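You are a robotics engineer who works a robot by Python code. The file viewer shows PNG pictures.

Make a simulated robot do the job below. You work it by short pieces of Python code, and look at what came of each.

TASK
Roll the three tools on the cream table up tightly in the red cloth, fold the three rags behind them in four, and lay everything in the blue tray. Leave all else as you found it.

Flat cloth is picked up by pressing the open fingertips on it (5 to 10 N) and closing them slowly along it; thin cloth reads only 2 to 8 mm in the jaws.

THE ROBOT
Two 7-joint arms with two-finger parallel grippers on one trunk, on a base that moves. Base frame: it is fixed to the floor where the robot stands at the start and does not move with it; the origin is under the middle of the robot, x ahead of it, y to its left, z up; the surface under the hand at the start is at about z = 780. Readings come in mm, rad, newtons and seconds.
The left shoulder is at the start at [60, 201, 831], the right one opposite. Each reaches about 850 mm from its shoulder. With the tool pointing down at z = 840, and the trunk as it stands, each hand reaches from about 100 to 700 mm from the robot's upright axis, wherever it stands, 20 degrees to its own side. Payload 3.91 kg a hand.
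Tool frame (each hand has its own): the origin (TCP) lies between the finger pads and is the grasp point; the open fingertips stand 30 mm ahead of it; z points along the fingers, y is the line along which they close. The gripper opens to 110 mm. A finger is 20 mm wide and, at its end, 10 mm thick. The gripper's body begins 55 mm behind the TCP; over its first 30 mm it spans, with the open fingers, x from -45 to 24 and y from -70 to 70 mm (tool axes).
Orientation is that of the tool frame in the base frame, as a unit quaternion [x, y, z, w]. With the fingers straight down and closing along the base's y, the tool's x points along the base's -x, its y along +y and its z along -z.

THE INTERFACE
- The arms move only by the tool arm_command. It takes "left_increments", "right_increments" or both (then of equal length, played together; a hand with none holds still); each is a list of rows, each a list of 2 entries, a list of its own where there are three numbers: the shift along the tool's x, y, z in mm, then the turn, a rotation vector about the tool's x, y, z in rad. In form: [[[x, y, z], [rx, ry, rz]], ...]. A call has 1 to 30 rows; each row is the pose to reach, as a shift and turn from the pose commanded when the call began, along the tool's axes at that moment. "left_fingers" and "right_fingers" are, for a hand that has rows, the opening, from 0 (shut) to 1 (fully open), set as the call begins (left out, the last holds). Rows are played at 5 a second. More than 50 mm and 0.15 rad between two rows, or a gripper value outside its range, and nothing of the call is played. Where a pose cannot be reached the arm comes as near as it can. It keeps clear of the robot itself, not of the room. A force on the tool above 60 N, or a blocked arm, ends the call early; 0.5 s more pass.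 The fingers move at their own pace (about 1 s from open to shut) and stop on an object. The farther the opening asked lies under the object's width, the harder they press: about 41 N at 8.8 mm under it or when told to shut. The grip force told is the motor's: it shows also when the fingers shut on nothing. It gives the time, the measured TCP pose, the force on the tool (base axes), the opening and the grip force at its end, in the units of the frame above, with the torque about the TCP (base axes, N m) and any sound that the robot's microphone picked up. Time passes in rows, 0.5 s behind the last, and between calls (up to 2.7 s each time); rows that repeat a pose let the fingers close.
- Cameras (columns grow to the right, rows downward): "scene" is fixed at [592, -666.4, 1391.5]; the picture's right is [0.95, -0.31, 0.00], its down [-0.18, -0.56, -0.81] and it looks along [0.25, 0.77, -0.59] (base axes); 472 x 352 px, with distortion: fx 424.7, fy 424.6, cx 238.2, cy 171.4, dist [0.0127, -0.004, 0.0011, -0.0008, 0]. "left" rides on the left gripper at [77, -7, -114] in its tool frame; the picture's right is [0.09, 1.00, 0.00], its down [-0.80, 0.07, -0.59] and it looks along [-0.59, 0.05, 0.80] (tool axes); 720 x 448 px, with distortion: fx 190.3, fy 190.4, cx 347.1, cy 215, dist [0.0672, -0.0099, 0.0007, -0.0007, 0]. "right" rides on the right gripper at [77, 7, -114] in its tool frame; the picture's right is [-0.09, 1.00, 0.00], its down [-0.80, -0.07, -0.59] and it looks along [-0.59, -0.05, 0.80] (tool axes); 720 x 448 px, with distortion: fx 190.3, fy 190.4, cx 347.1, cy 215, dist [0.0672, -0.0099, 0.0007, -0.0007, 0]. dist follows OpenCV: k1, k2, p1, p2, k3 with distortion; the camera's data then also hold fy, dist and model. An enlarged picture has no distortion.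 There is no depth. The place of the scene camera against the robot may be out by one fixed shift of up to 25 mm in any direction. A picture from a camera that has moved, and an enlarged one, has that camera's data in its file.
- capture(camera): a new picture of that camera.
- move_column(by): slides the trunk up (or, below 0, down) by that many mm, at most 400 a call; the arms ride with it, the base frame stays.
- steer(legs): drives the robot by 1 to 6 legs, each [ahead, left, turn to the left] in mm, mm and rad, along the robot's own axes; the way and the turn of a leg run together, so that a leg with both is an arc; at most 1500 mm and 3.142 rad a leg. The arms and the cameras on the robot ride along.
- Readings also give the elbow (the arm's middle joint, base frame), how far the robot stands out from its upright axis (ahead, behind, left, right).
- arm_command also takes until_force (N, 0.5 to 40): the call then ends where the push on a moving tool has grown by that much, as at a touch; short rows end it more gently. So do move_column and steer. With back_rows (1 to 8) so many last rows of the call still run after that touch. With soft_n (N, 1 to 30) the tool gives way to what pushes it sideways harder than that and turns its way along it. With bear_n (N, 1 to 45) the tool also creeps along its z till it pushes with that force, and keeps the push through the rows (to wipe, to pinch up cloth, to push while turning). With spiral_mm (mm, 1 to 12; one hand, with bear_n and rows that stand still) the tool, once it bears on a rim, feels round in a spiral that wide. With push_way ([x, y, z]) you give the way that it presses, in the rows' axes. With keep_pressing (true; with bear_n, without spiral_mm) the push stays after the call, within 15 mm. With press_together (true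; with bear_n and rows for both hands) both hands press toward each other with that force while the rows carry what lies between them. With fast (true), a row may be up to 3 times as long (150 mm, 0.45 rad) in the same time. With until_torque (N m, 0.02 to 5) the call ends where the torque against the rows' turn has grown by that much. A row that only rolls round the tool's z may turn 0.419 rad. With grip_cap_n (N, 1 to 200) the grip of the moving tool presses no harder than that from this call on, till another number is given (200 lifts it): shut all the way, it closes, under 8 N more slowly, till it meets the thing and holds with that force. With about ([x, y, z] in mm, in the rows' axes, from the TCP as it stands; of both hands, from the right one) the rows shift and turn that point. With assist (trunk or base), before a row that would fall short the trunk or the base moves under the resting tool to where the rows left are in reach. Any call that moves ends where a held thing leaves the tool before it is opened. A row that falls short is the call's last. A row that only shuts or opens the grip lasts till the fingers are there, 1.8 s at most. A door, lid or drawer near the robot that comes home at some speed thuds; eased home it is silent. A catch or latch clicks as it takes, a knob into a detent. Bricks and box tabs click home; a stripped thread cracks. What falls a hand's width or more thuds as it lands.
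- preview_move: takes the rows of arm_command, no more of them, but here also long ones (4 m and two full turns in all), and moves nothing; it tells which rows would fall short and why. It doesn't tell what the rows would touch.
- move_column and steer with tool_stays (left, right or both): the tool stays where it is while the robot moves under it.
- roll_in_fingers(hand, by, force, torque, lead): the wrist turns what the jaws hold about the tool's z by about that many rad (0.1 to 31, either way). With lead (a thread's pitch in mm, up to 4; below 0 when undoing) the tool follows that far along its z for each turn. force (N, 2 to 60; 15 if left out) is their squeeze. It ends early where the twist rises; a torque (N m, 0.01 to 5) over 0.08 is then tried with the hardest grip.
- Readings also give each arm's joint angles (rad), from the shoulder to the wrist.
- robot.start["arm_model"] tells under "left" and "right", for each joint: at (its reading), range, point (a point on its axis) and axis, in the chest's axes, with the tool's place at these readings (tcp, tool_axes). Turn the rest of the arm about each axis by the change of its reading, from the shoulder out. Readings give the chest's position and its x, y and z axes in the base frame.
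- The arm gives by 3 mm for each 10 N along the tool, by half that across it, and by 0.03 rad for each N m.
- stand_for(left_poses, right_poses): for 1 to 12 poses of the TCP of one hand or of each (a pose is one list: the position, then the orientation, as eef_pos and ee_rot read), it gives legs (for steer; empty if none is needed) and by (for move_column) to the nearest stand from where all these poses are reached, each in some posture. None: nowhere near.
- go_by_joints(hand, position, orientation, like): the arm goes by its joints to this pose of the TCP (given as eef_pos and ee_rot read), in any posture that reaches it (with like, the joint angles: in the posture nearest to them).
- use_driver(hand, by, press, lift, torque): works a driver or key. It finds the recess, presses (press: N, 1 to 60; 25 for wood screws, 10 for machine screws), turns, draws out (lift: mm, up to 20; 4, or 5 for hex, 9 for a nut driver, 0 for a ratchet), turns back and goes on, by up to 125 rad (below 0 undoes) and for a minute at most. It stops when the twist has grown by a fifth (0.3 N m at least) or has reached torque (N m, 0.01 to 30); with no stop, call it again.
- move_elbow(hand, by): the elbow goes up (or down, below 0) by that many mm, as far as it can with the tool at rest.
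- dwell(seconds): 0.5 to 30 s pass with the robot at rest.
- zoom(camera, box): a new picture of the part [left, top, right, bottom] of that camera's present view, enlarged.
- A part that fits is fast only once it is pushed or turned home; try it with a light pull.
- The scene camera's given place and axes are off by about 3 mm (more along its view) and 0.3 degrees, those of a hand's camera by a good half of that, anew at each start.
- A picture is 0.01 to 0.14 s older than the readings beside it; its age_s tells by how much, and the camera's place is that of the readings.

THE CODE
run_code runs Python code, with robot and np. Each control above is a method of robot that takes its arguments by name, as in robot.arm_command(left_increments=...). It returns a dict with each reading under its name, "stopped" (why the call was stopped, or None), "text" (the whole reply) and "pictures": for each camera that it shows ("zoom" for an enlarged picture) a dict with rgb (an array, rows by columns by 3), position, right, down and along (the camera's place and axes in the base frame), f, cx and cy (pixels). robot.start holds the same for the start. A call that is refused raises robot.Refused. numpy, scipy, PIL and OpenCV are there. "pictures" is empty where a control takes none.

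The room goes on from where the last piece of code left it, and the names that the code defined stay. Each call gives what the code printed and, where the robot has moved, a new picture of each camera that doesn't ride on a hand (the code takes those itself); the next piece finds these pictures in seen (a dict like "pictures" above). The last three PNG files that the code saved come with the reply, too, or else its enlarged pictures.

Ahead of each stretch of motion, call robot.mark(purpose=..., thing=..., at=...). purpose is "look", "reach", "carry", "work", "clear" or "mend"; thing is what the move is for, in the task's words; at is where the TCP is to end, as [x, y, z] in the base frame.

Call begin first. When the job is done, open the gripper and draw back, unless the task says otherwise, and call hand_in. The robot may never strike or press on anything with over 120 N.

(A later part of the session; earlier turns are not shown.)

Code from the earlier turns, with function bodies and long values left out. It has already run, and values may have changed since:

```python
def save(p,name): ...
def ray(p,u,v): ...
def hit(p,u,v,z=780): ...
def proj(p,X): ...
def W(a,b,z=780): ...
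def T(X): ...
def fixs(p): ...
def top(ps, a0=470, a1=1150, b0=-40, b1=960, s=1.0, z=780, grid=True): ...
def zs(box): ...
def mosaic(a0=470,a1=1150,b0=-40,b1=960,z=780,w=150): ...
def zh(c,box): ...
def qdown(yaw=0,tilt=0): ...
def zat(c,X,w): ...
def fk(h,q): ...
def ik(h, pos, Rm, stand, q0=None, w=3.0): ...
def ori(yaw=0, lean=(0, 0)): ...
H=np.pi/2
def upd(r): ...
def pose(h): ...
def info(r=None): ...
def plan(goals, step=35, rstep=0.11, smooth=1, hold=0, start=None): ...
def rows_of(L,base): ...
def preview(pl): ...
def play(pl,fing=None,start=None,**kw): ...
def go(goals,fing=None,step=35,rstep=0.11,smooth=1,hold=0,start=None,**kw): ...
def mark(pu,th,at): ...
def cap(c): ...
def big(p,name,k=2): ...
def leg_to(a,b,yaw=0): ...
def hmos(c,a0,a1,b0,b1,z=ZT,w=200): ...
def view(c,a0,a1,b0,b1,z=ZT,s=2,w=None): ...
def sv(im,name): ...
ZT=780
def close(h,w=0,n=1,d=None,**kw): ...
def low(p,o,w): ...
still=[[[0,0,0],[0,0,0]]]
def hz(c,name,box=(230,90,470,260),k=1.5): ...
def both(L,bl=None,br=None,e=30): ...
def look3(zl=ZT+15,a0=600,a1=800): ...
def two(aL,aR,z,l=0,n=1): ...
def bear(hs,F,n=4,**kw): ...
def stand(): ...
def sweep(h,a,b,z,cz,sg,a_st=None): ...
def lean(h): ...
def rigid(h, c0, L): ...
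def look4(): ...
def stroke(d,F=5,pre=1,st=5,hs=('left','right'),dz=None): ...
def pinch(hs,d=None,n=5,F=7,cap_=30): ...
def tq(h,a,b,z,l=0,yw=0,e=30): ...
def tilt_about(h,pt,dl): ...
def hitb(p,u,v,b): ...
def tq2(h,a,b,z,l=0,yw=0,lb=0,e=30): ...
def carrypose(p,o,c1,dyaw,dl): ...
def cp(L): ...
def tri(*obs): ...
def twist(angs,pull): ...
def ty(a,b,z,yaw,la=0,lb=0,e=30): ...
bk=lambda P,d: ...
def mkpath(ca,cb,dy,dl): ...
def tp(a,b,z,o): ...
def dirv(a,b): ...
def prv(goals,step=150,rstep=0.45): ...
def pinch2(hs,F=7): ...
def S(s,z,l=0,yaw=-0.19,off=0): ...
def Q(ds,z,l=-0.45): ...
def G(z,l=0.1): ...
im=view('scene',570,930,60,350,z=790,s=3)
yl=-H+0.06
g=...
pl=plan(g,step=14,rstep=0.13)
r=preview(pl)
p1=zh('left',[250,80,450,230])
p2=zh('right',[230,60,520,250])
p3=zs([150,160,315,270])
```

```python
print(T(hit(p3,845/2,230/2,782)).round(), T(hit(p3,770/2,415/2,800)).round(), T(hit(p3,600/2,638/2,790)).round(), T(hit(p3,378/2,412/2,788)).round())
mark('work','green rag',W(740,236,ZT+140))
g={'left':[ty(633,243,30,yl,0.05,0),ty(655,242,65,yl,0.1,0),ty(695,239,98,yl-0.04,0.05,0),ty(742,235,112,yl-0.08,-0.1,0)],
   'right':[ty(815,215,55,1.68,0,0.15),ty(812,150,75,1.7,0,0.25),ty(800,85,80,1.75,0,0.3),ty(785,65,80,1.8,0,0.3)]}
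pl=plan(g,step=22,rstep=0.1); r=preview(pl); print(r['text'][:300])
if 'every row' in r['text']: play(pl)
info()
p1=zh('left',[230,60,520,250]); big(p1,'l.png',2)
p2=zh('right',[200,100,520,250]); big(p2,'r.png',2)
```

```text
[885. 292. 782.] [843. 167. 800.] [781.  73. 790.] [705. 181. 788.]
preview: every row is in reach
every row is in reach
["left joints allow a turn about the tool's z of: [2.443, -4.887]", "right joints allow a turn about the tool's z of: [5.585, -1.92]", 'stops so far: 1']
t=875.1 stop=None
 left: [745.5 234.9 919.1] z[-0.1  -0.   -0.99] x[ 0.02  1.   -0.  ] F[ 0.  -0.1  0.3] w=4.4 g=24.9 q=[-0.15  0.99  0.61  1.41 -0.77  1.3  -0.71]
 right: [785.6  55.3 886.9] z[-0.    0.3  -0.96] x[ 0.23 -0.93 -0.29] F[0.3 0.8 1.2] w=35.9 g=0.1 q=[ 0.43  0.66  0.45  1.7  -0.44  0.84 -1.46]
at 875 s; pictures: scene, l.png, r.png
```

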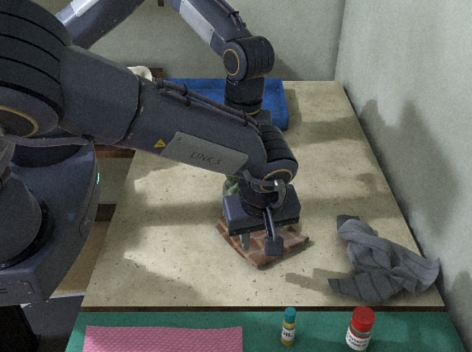

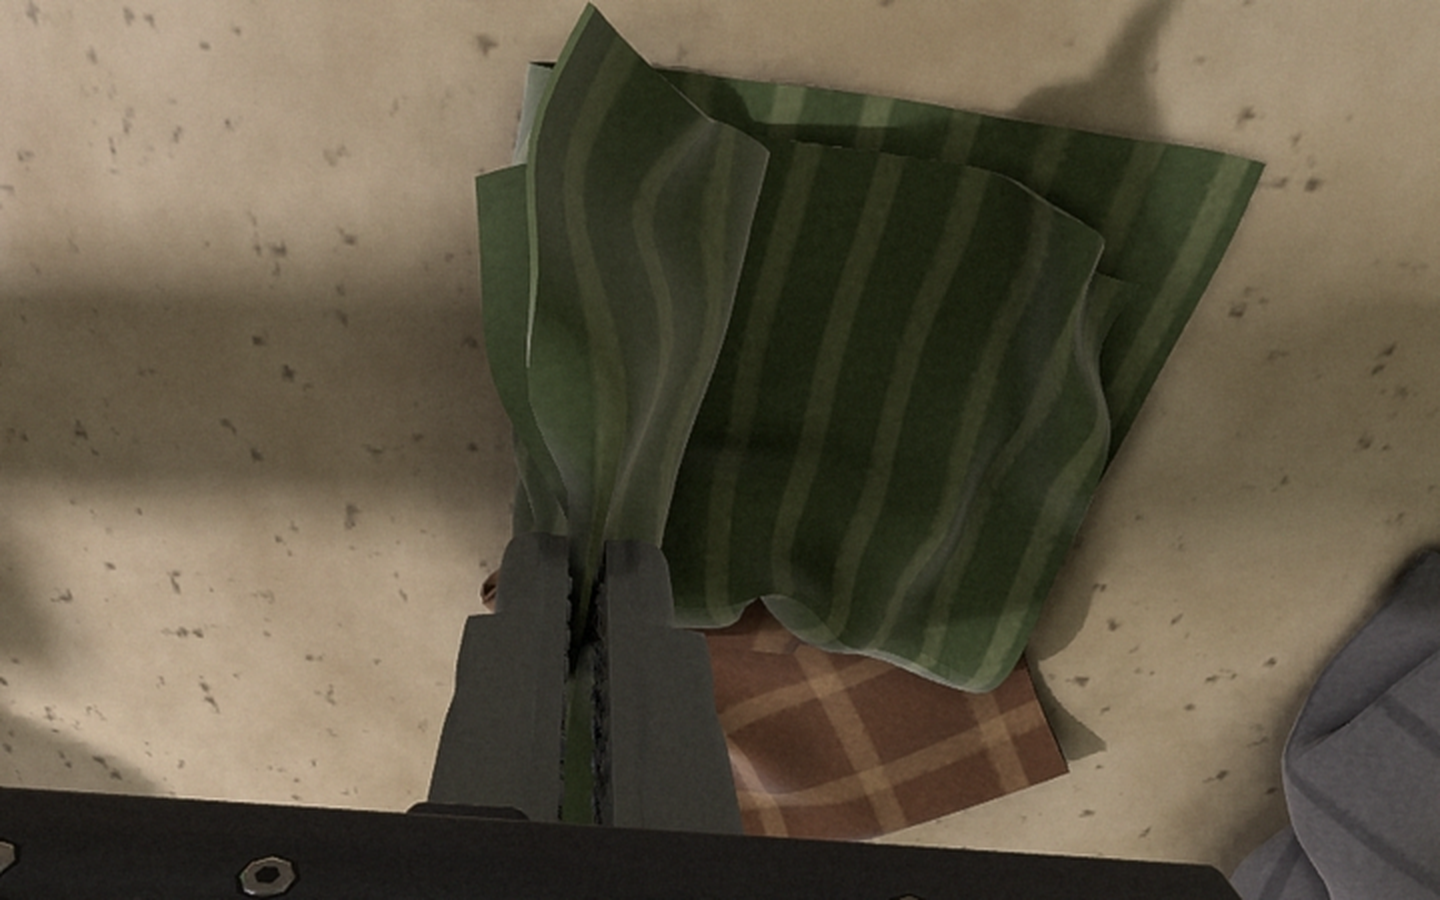

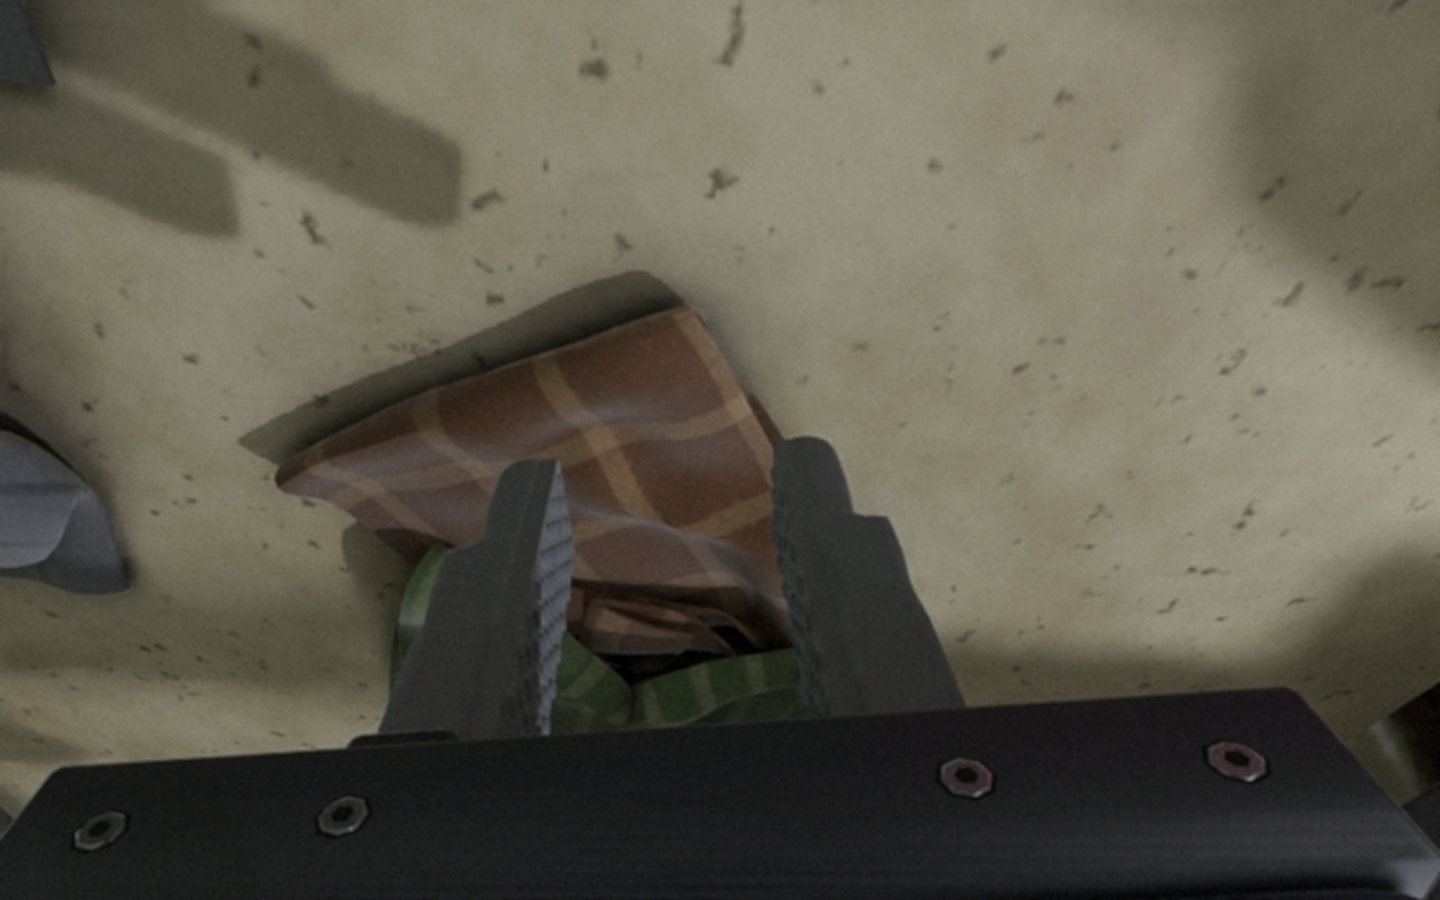

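```python
for uv,z in [((1265,163),782),((1130,282),790),((530,63),790),((990,692),800),((765,598),800),((1068,772),795),((790,85),783)]: print(T(hit(p1,uv[0]/2,uv[1]/2,z)).round())
g={'left':[ty(785,231,102,yl-0.12,-0.2,0),ty(820,228,76,yl-0.15,-0.25,0),ty(838,226,45,yl-0.16,-0.25,0)]}
pl=plan(g,step=15,rstep=0.1); r=preview(pl); print(r['text'][:300])
if 'every row' in r['text']: play(pl)
info()
p1=zh('left',[200,60,500,250]); big(p1,'l.png',2)
```

```text
[875. 300. 782.]
[853. 276. 790.]
[713. 307. 790.]
[853. 169. 800.]
[784. 191. 800.]
[887. 140. 795.]
[769. 307. 783.]
preview: every row is in reach
every row is in reach
["left joints allow a turn about the tool's z of: [1.92, -4.363]", 'stops so far: 1']
t=878.1 stop=None
 left: [845.6 225.9 853.5] z[-0.25  0.   -0.97] x[ 0.09  1.   -0.02] F[ 0.1 -0.1  0.3] w=4.4 g=24.7 q=[-0.24  1.41  0.55  0.68 -0.76  1.58 -1.1 ]
 right: [785.6  55.2 886.8] z[-0.    0.3  -0.96] x[ 0.23 -0.93 -0.29] F[0.3 0.6 1.3] w=35.9 g=0.1 q=[ 0.43  0.66  0.45  1.7  -0.44  0.84 -1.46]
at 878 s; pictures: scene, l.png
```

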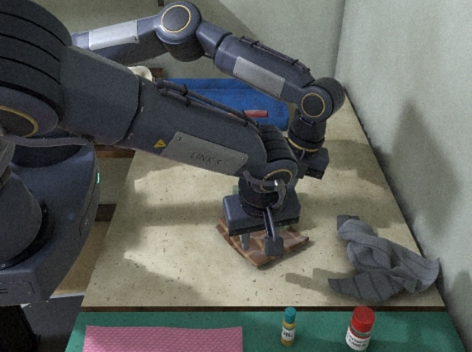

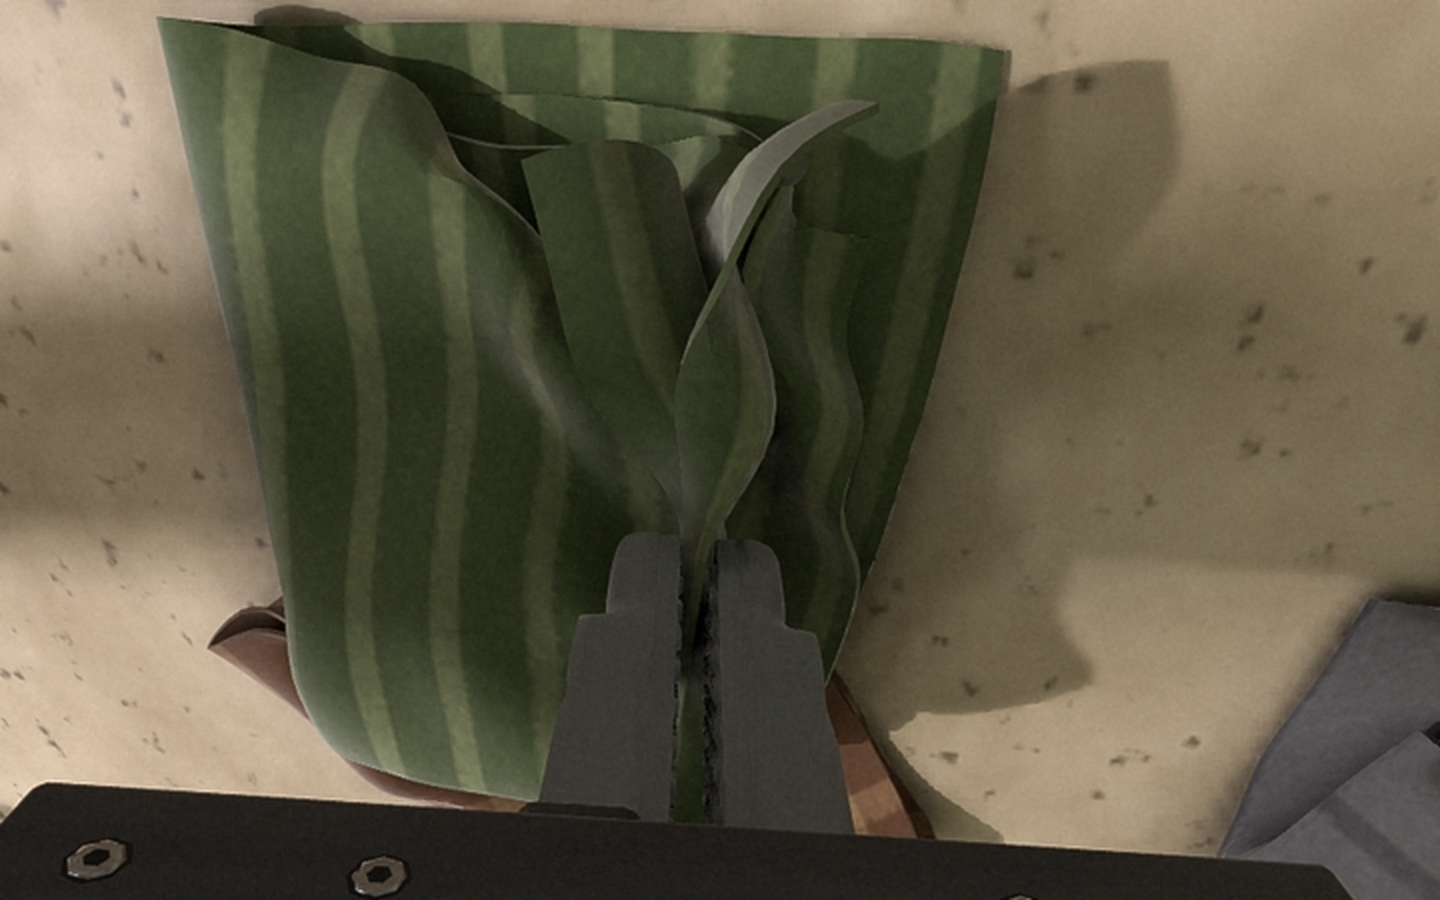

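```python
y2=yl-0.16
go({'left':[ty(840,233,24,y2,-0.2,0)]},step=10)
mark('clear','green rag',W(875,262,ZT+100))
g={'left':[ty(840,233,24,y2,-0.2,0)+(2,),ty(860,238,24,y2,-0.12,0),ty(886,244,26,y2,0.0,0),ty(880,255,70,y2,0.05,0)]}
pl=plan(g,step=12,rstep=0.1); r=preview(pl); print(r['text'][:300])
if 'every row' in r['text']: play(pl,fing={'left':24})
info()
p1=zh('left',[160,80,440,250]); big(p1,'l.png',2)
p2=zh('right',[200,100,520,250]); big(p2,'r.png',1)
```

```text
["left joints allow a turn about the tool's z of: [1.92, -4.363]", 'stops so far: 1']
preview: every row is in reach
every row is in reach
["left joints allow a turn about the tool's z of: [2.094, -4.538]", 'stops so far: 1']
t=882.3 stop=None
 left: [878.  255.2 880.7] z[ 0.05  0.   -1.  ] x[0.1  0.99 0.01] F[0.4 0.2 0.1] w=24.6 g=0.1 q=[-0.17  1.23  0.54  0.95 -0.9   1.28 -1.03]
 right: [785.5  55.3 886.9] z[-0.    0.3  -0.96] x[ 0.23 -0.93 -0.29] F[0.4 0.4 1.4] w=35.9 g=0.0 q=[ 0.43  0.66  0.45  1.7  -0.44  0.83 -1.46]
at 882 s; pictures: scene, l.png, r.png
```

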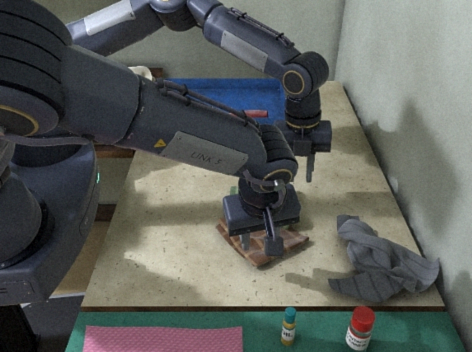

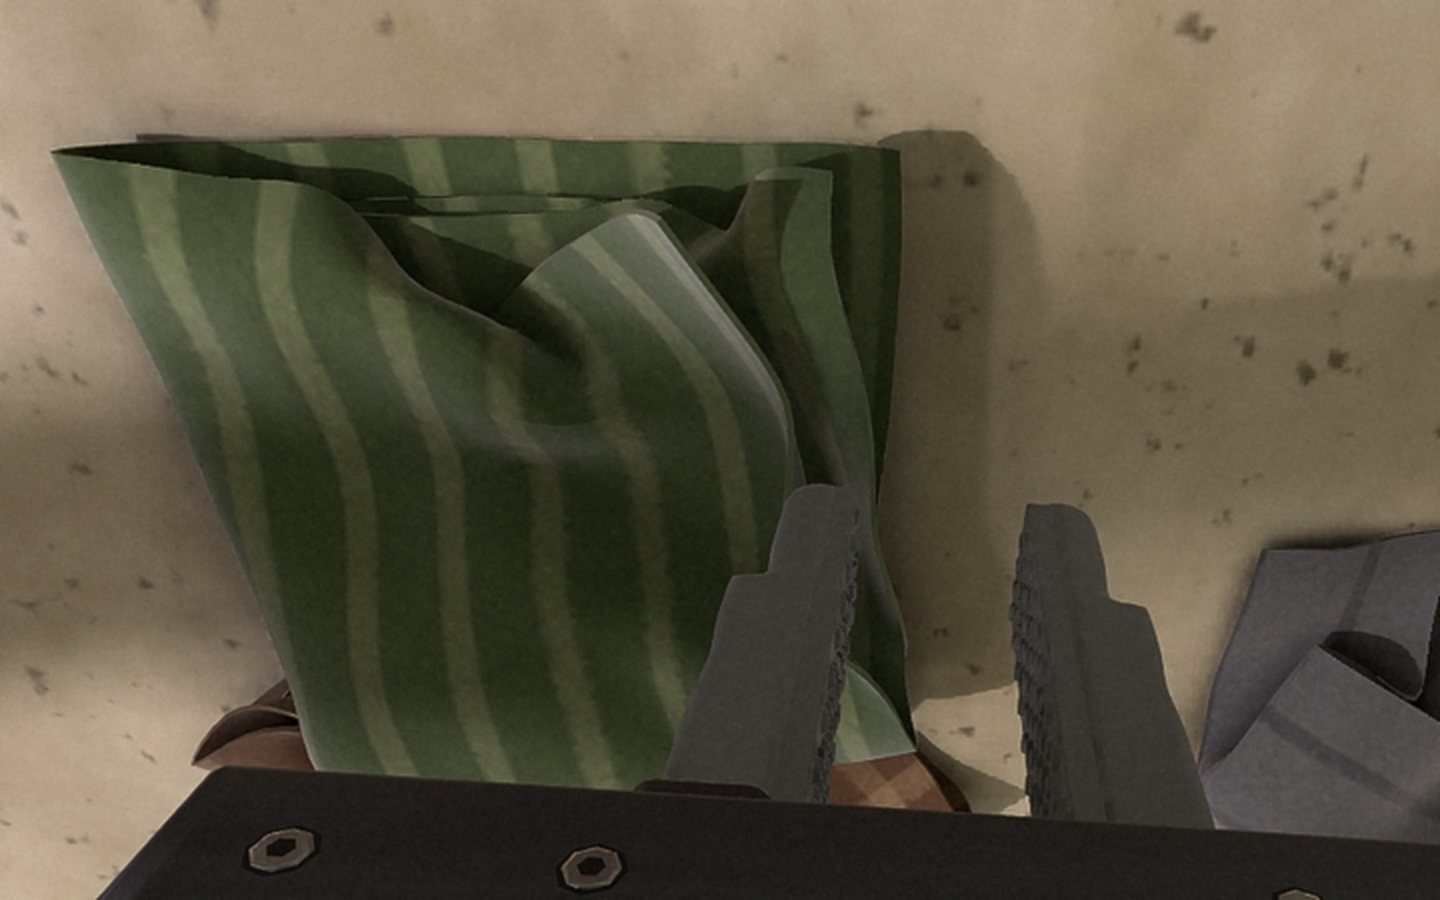

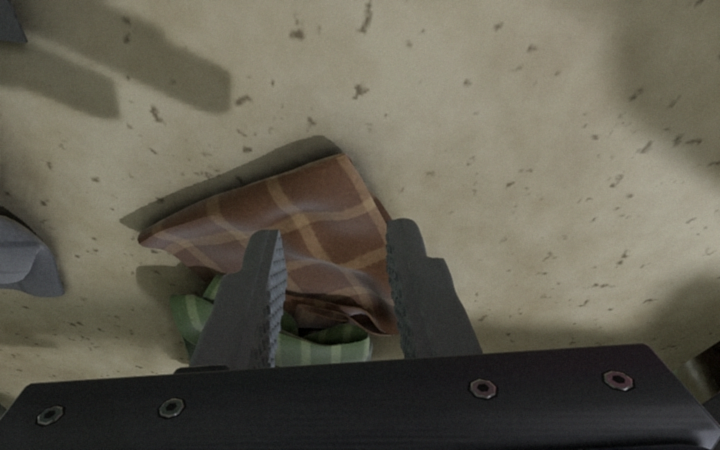

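```python
mark('reach','brown rag',W(690,82,ZT+70))
n=np.array([0.818,0.575])
g={'right':[ty(740,62,72,2.0,0.25,0.3),ty(700,88,45,2.18,0.7*n[0],0.7*n[1])]}
pl=plan(g,step=22,rstep=0.1); r=preview(pl); print(r['text'][:300])
if 'every row' in r['text']: play(pl,fing={'right':44})
info()
p3=zs([200,160,320,275]); big(p3,'s.png',2)
p2=zh('right',[220,100,500,250]); big(p2,'r.png',2)
```

```text
preview: every row is in reach
every row is in reach
["right joints allow a turn about the tool's z of: [6.283, -2.793]", 'stops so far: 1']
t=885.5 stop=None
 left: [877.9 255.3 880.5] z[ 0.05  0.   -1.  ] x[0.1  0.99 0.01] F[-0.1  0.2  0.3] w=24.6 g=0.0 q=[-0.17  1.23  0.54  0.94 -0.89  1.28 -1.03]
 right: [683.9  78.3 848.2] z[ 0.53  0.37 -0.77] x[ 0.57 -0.82 -0.  ] F[1.7 2.3 1.2] w=44.1 g=0.0 q=[-0.2   0.6  -0.44  2.46 -0.6  -0.58 -1.64]
at 886 s; pictures: scene, s.png, r.png
```

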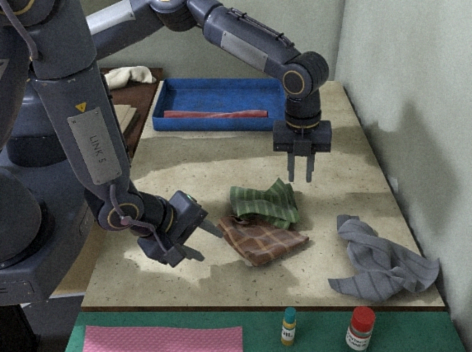

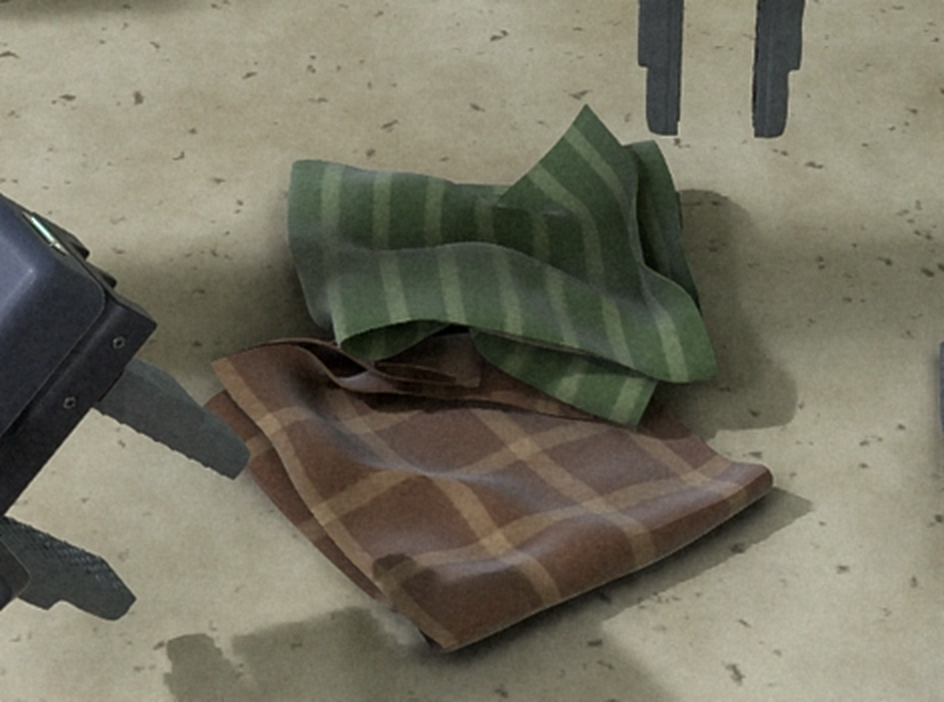

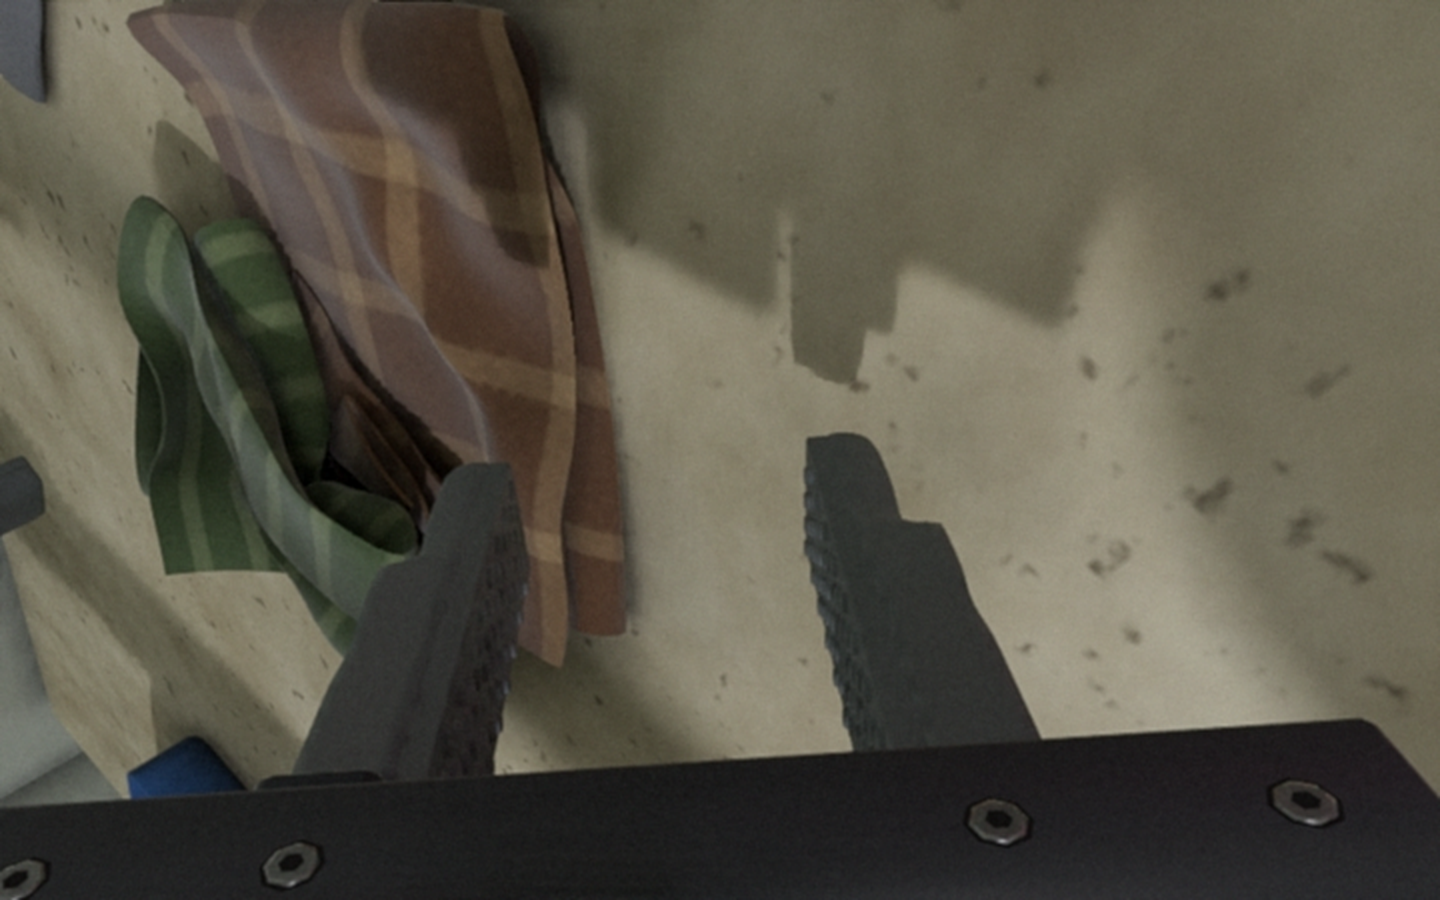

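```python
print('G2',tri((p1,650/2,213/2),(p3,587/2,105/2),(p2,166/2,574/2)))
print('G3',tri((p1,830/2,170/2),(p3,655/2,142/2)))
print('spine end',tri((p3,715/2,378/2),(p2,145/2,198/2)))
print('F2 hem',tri((p1,52/2,152/2),(p3,293/2,170/2)))
print('closed corner',T(hit(p3,340/2,342/2,815)))
print('brown top F1 end',tri((p3,212/2,362/2),(p2,560/2,665/2)),'bottom',tri((p3,207/2,408/2),(p2,625/2,632/2)))
print('brown closed',tri((p3,447/2,648/2),(p2,503/2,12/2)),'far',tri((p3,772/2,480/2),(p2,130/2,20/2)))
for uv in [(620,500),(605,370),(580,230)]: print(T(hit(p2,uv[0]/2,uv[1]/2,784)).round())
for uv in [(570,480),(575,380),(555,230)]: print(T(hit(p2,uv[0]/2,uv[1]/2,797)).round())
```

```text
G2 (array([838.5, 299.9,  43.3]), array([3.1, 1.8, 1.4]))
G3 (array([864.6, 302.8,  24. ]), array([2.3, 2.3]))
spine end (array([874.4, 177.2,  22.2]), array([0.3, 0.3]))
F2 hem (array([730.9, 306.1,   9.7]), array([2.2, 2.2]))
closed corner [750.15525196 180.1988665  815.        ]
brown top F1 end (array([708. , 184.5,  21.2]), array([0.9, 0.9])) bottom (array([705.4, 186.8,  -2. ]), array([0.8, 0.8]))
brown closed (array([782.1,  67.3,  13.5]), array([0.5, 0.5])) far (array([888.9, 139. ,  14.3]), array([1.2, 1.2]))
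[723. 143. 784.]
[741. 118. 784.]
[758.  96. 784.]
[730. 136. 797.]
[739. 113. 797.]
[755.  89. 797.]
at 886 s; pictures: none, as the robot has not moved
```

```python
mark('work','green rag',W(850,305,ZT+44))
g={'left':[ty(845,255,58,y2,0.0,0),ty(833,262,16,y2,0,0),ty(842,288,12,y2,0,0),ty(848,312,13,y2,0,0),ty(830,322,62,y2,0.1,0)]}
pl=plan(g,step=16,rstep=0.1); r=preview(pl)
if 'every row' in r['text']: play(pl)
mark('reach','green rag',W(680,268,ZT+65))
g={'left':[ty(750,305,85,-H-0.08,0.4,0),ty(695,270,48,-H-0.05,0.7,0)]}
pl=plan(g,step=25,rstep=0.11); r=preview(pl); print(r['text'][:300])
if 'every row' in r['text']: play(pl,fing={'left':48})
info()
p3=zs([200,160,320,275]); big(p3,'s.png',2)
p1=zh('left',[240,80,520,250]); big(p1,'l.png',2)
```

```text
preview: every row is in reach
["left joints allow a turn about the tool's z of: [2.094, -5.061]", 'stops so far: 1']
preview: every row is in reach
every row is in reach
["left joints allow a turn about the tool's z of: [4.887, -3.316]", 'stops so far: 1']
t=891.9 stop=None
 left: [675.6 269.6 850.3] z[ 0.64 -0.   -0.76] x[0.04 1.   0.03] F[-0.1  0.2  0.3] w=47.5 g=0.2 q=[-0.28  0.88  0.34  2.28 -2.2   0.93  0.75]
 right: [684.   78.3 847.8] z[ 0.53  0.37 -0.77] x[ 0.57 -0.82 -0.  ] F[1.5 2.3 1.2] w=44.1 g=0.0 q=[-0.2   0.6  -0.44  2.45 -0.6  -0.58 -1.64]
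at 892 s; pictures: scene, s.png, l.png
```

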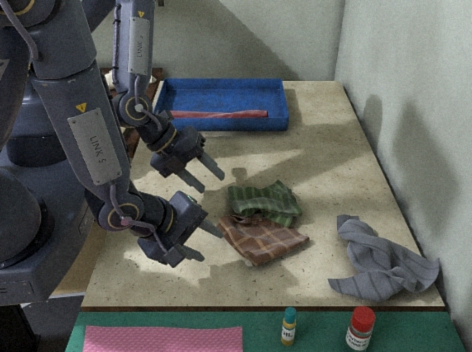

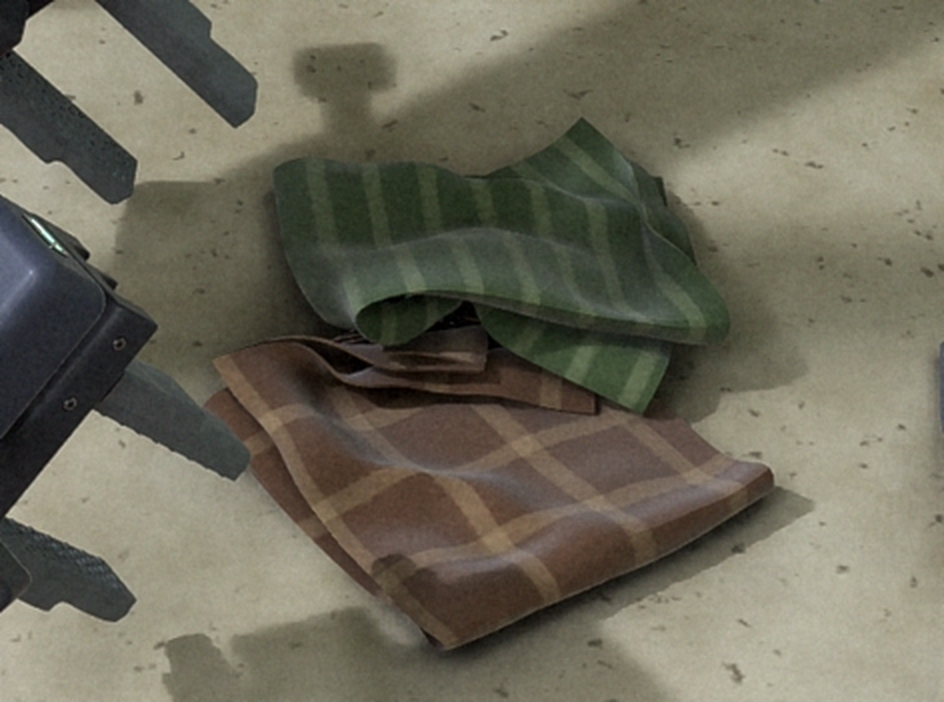

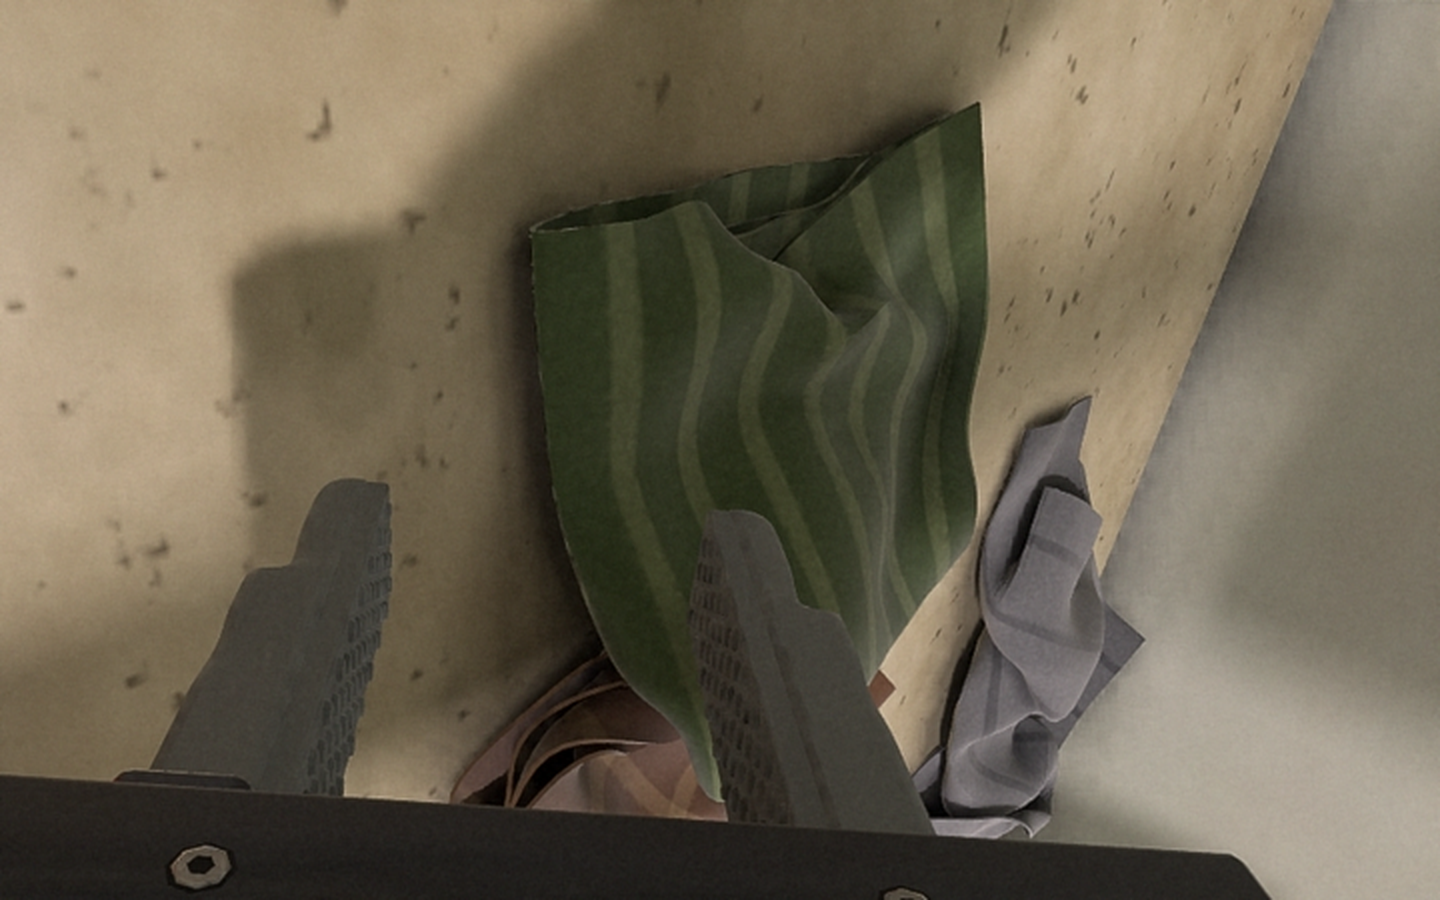

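```python
print(tri((p1,530/2,232/2),(p3,275/2,178/2)))
for uv in [(540,380),(560,510),(605,650)]: print(T(hit(p1,uv[0]/2,uv[1]/2,791)).round())
```

```text
(array([725.2, 306.6,   3. ]), array([0.8, 0.8]))
[721. 282. 791.]
[727. 254. 791.]
[744. 213. 791.]
at 892 s; pictures: none, as the robot has not moved
```

```python
g={'left':[ty(728,268,55,-H+0.02,0.35,-0.05),ty(741,268,35,-H+0.06,0.12,-0.08),ty(741,268,7,-H+0.06,0.1,-0.08)],
   'right':[ty(732,118,52,2.16,0.3,0.33),ty(749,132,35,2.14,0.06,0.2),ty(749,133,7,2.14,0.03,0.18)]}
pl=plan(g,step=14,rstep=0.1); r=preview(pl); print(r['text'][:300])
if 'every row' in r['text']:
    play(pl,fing={'left':44,'right':44})
    bear(['left','right'],7,n=4)
info()
p1=zh('left',[250,100,450,230]); big(p1,'l.png',1)
p2=zh('right',[250,100,450,230]); big(p2,'r.png',1)
```

```text
preview: every row is in reach
every row is in reach
["left joints allow a turn about the tool's z of: [2.618, -5.061]", "right joints allow a turn about the tool's z of: [5.76, -1.92]", 'stops so far: 1']
t=895.5 stop=None
 left: [738.4 270.2 813.5] z[ 0.1  -0.08 -0.99] x[-0.05  1.   -0.08] F[-2.   1.6  7.5] w=44.5 g=0.0 q=[-0.04  1.01  0.45  1.71 -1.05  0.78 -0.47]
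 right: [748.4 128.1 814.7] z[ 0.03  0.18 -0.98] x[ 0.54 -0.83 -0.13] F[ 1.3 -1.1  9.1] w=44.1 g=0.0 q=[ 0.1   0.8   0.22  1.84 -0.66  0.56 -1.4 ]
at 896 s; pictures: scene, l.png, r.png
```

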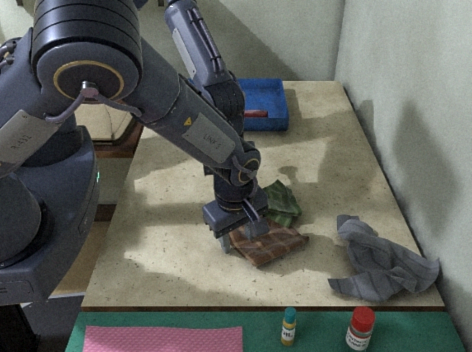

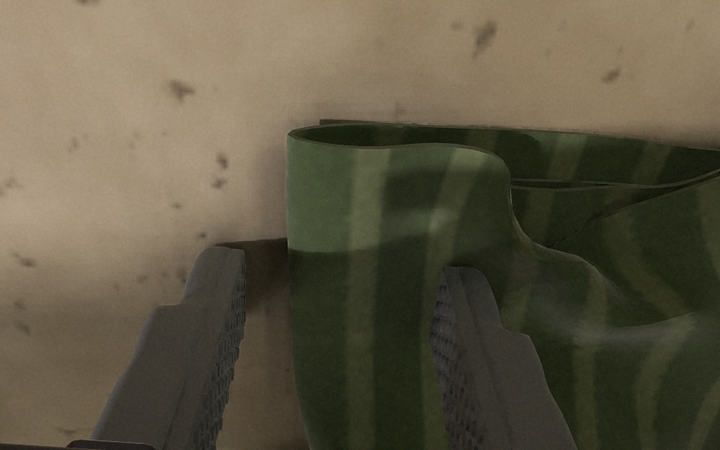

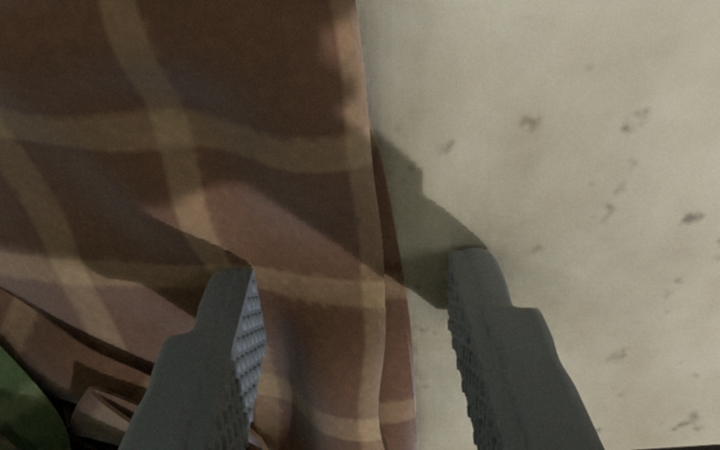

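```python
hs=['left','right']
upd(robot.arm_command(**{h+'_increments':still*2 for h in hs},**{h+'_fingers':30/110 for h in hs},bear_n=7,grip_cap_n=30))
pinch(hs,n=5,F=7,cap_=30)
info()
p1=zh('left',[250,100,450,230]); big(p1,'l.png',2)
p2=zh('right',[250,100,450,230]); big(p2,'r.png',2)
```

```text
t=899.7 stop=None
 left: [739.  269.7 813.6] z[ 0.11 -0.08 -0.99] x[-0.05  1.   -0.08] F[-0.9 -0.3  7. ] w=11.1 g=25.5 q=[-0.05  1.01  0.44  1.71 -1.06  0.77 -0.46]
 right: [748.5 128.6 813.3] z[ 0.03  0.18 -0.98] x[ 0.54 -0.83 -0.13] F[-0.2  0.3  6.3] w=2.1 g=24.1 q=[ 0.1   0.8   0.22  1.84 -0.66  0.56 -1.4 ]
at 900 s; pictures: scene, l.png, r.png
```

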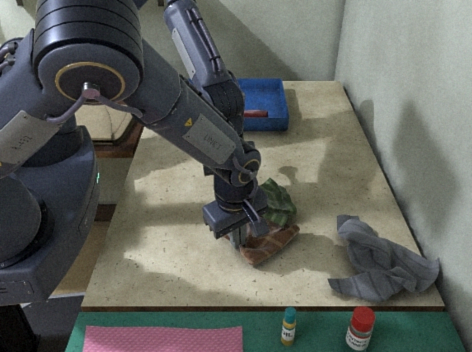

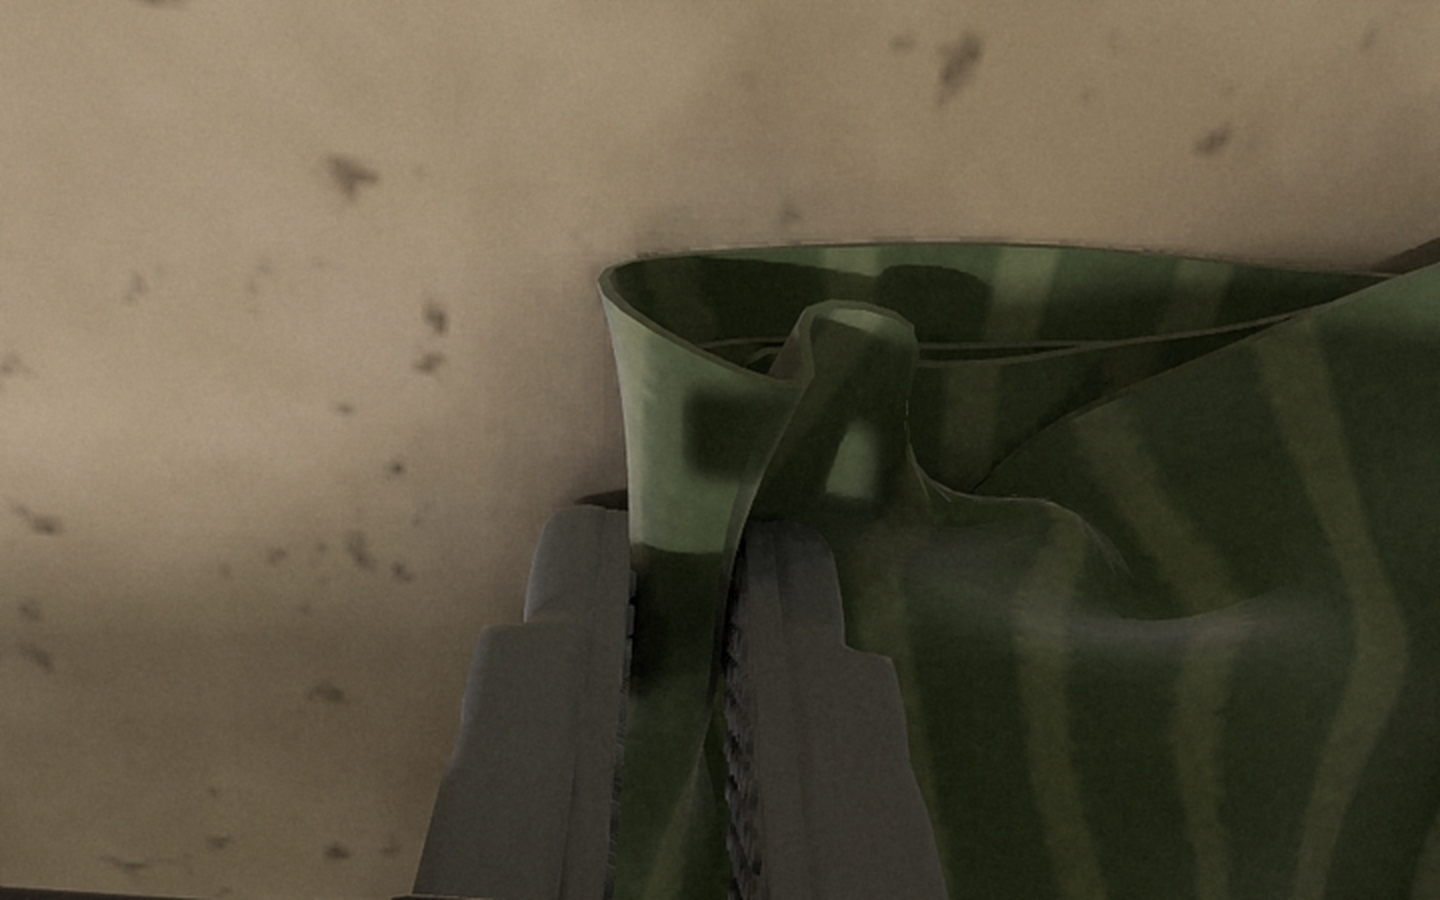

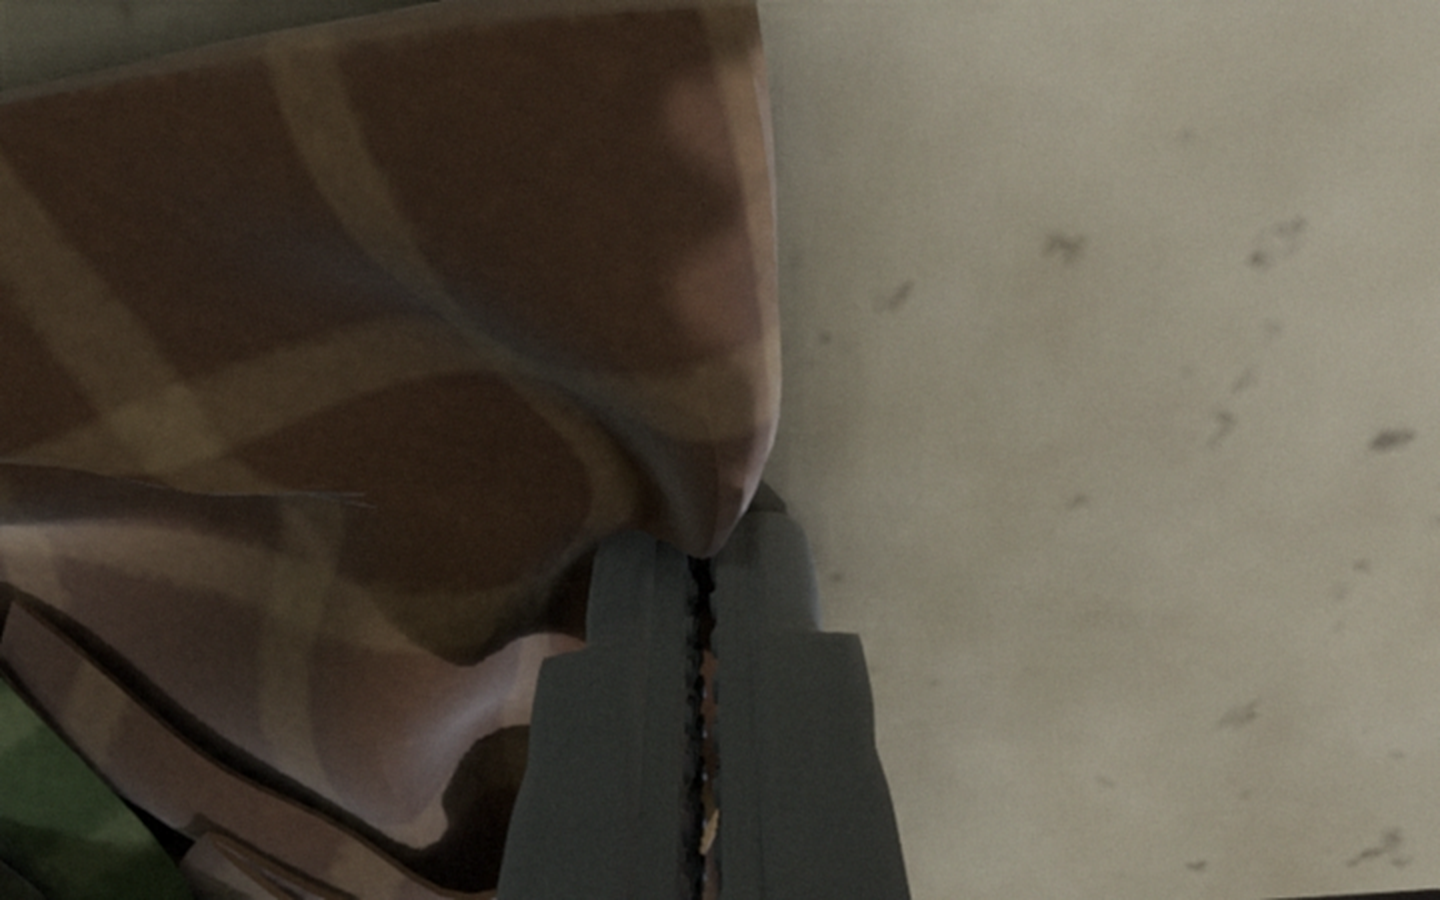

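```python
p3=zs([210,195,310,275]); big(p3,'s.png',2)
p2=zh('right',[315,150,385,225]); big(p2,'r.png',2)
p2b=zh('right',[180,30,470,240]); big(p2b,'l.png',2)
```

```text
at 900 s; pictures: s.png, r.png, l.png
```

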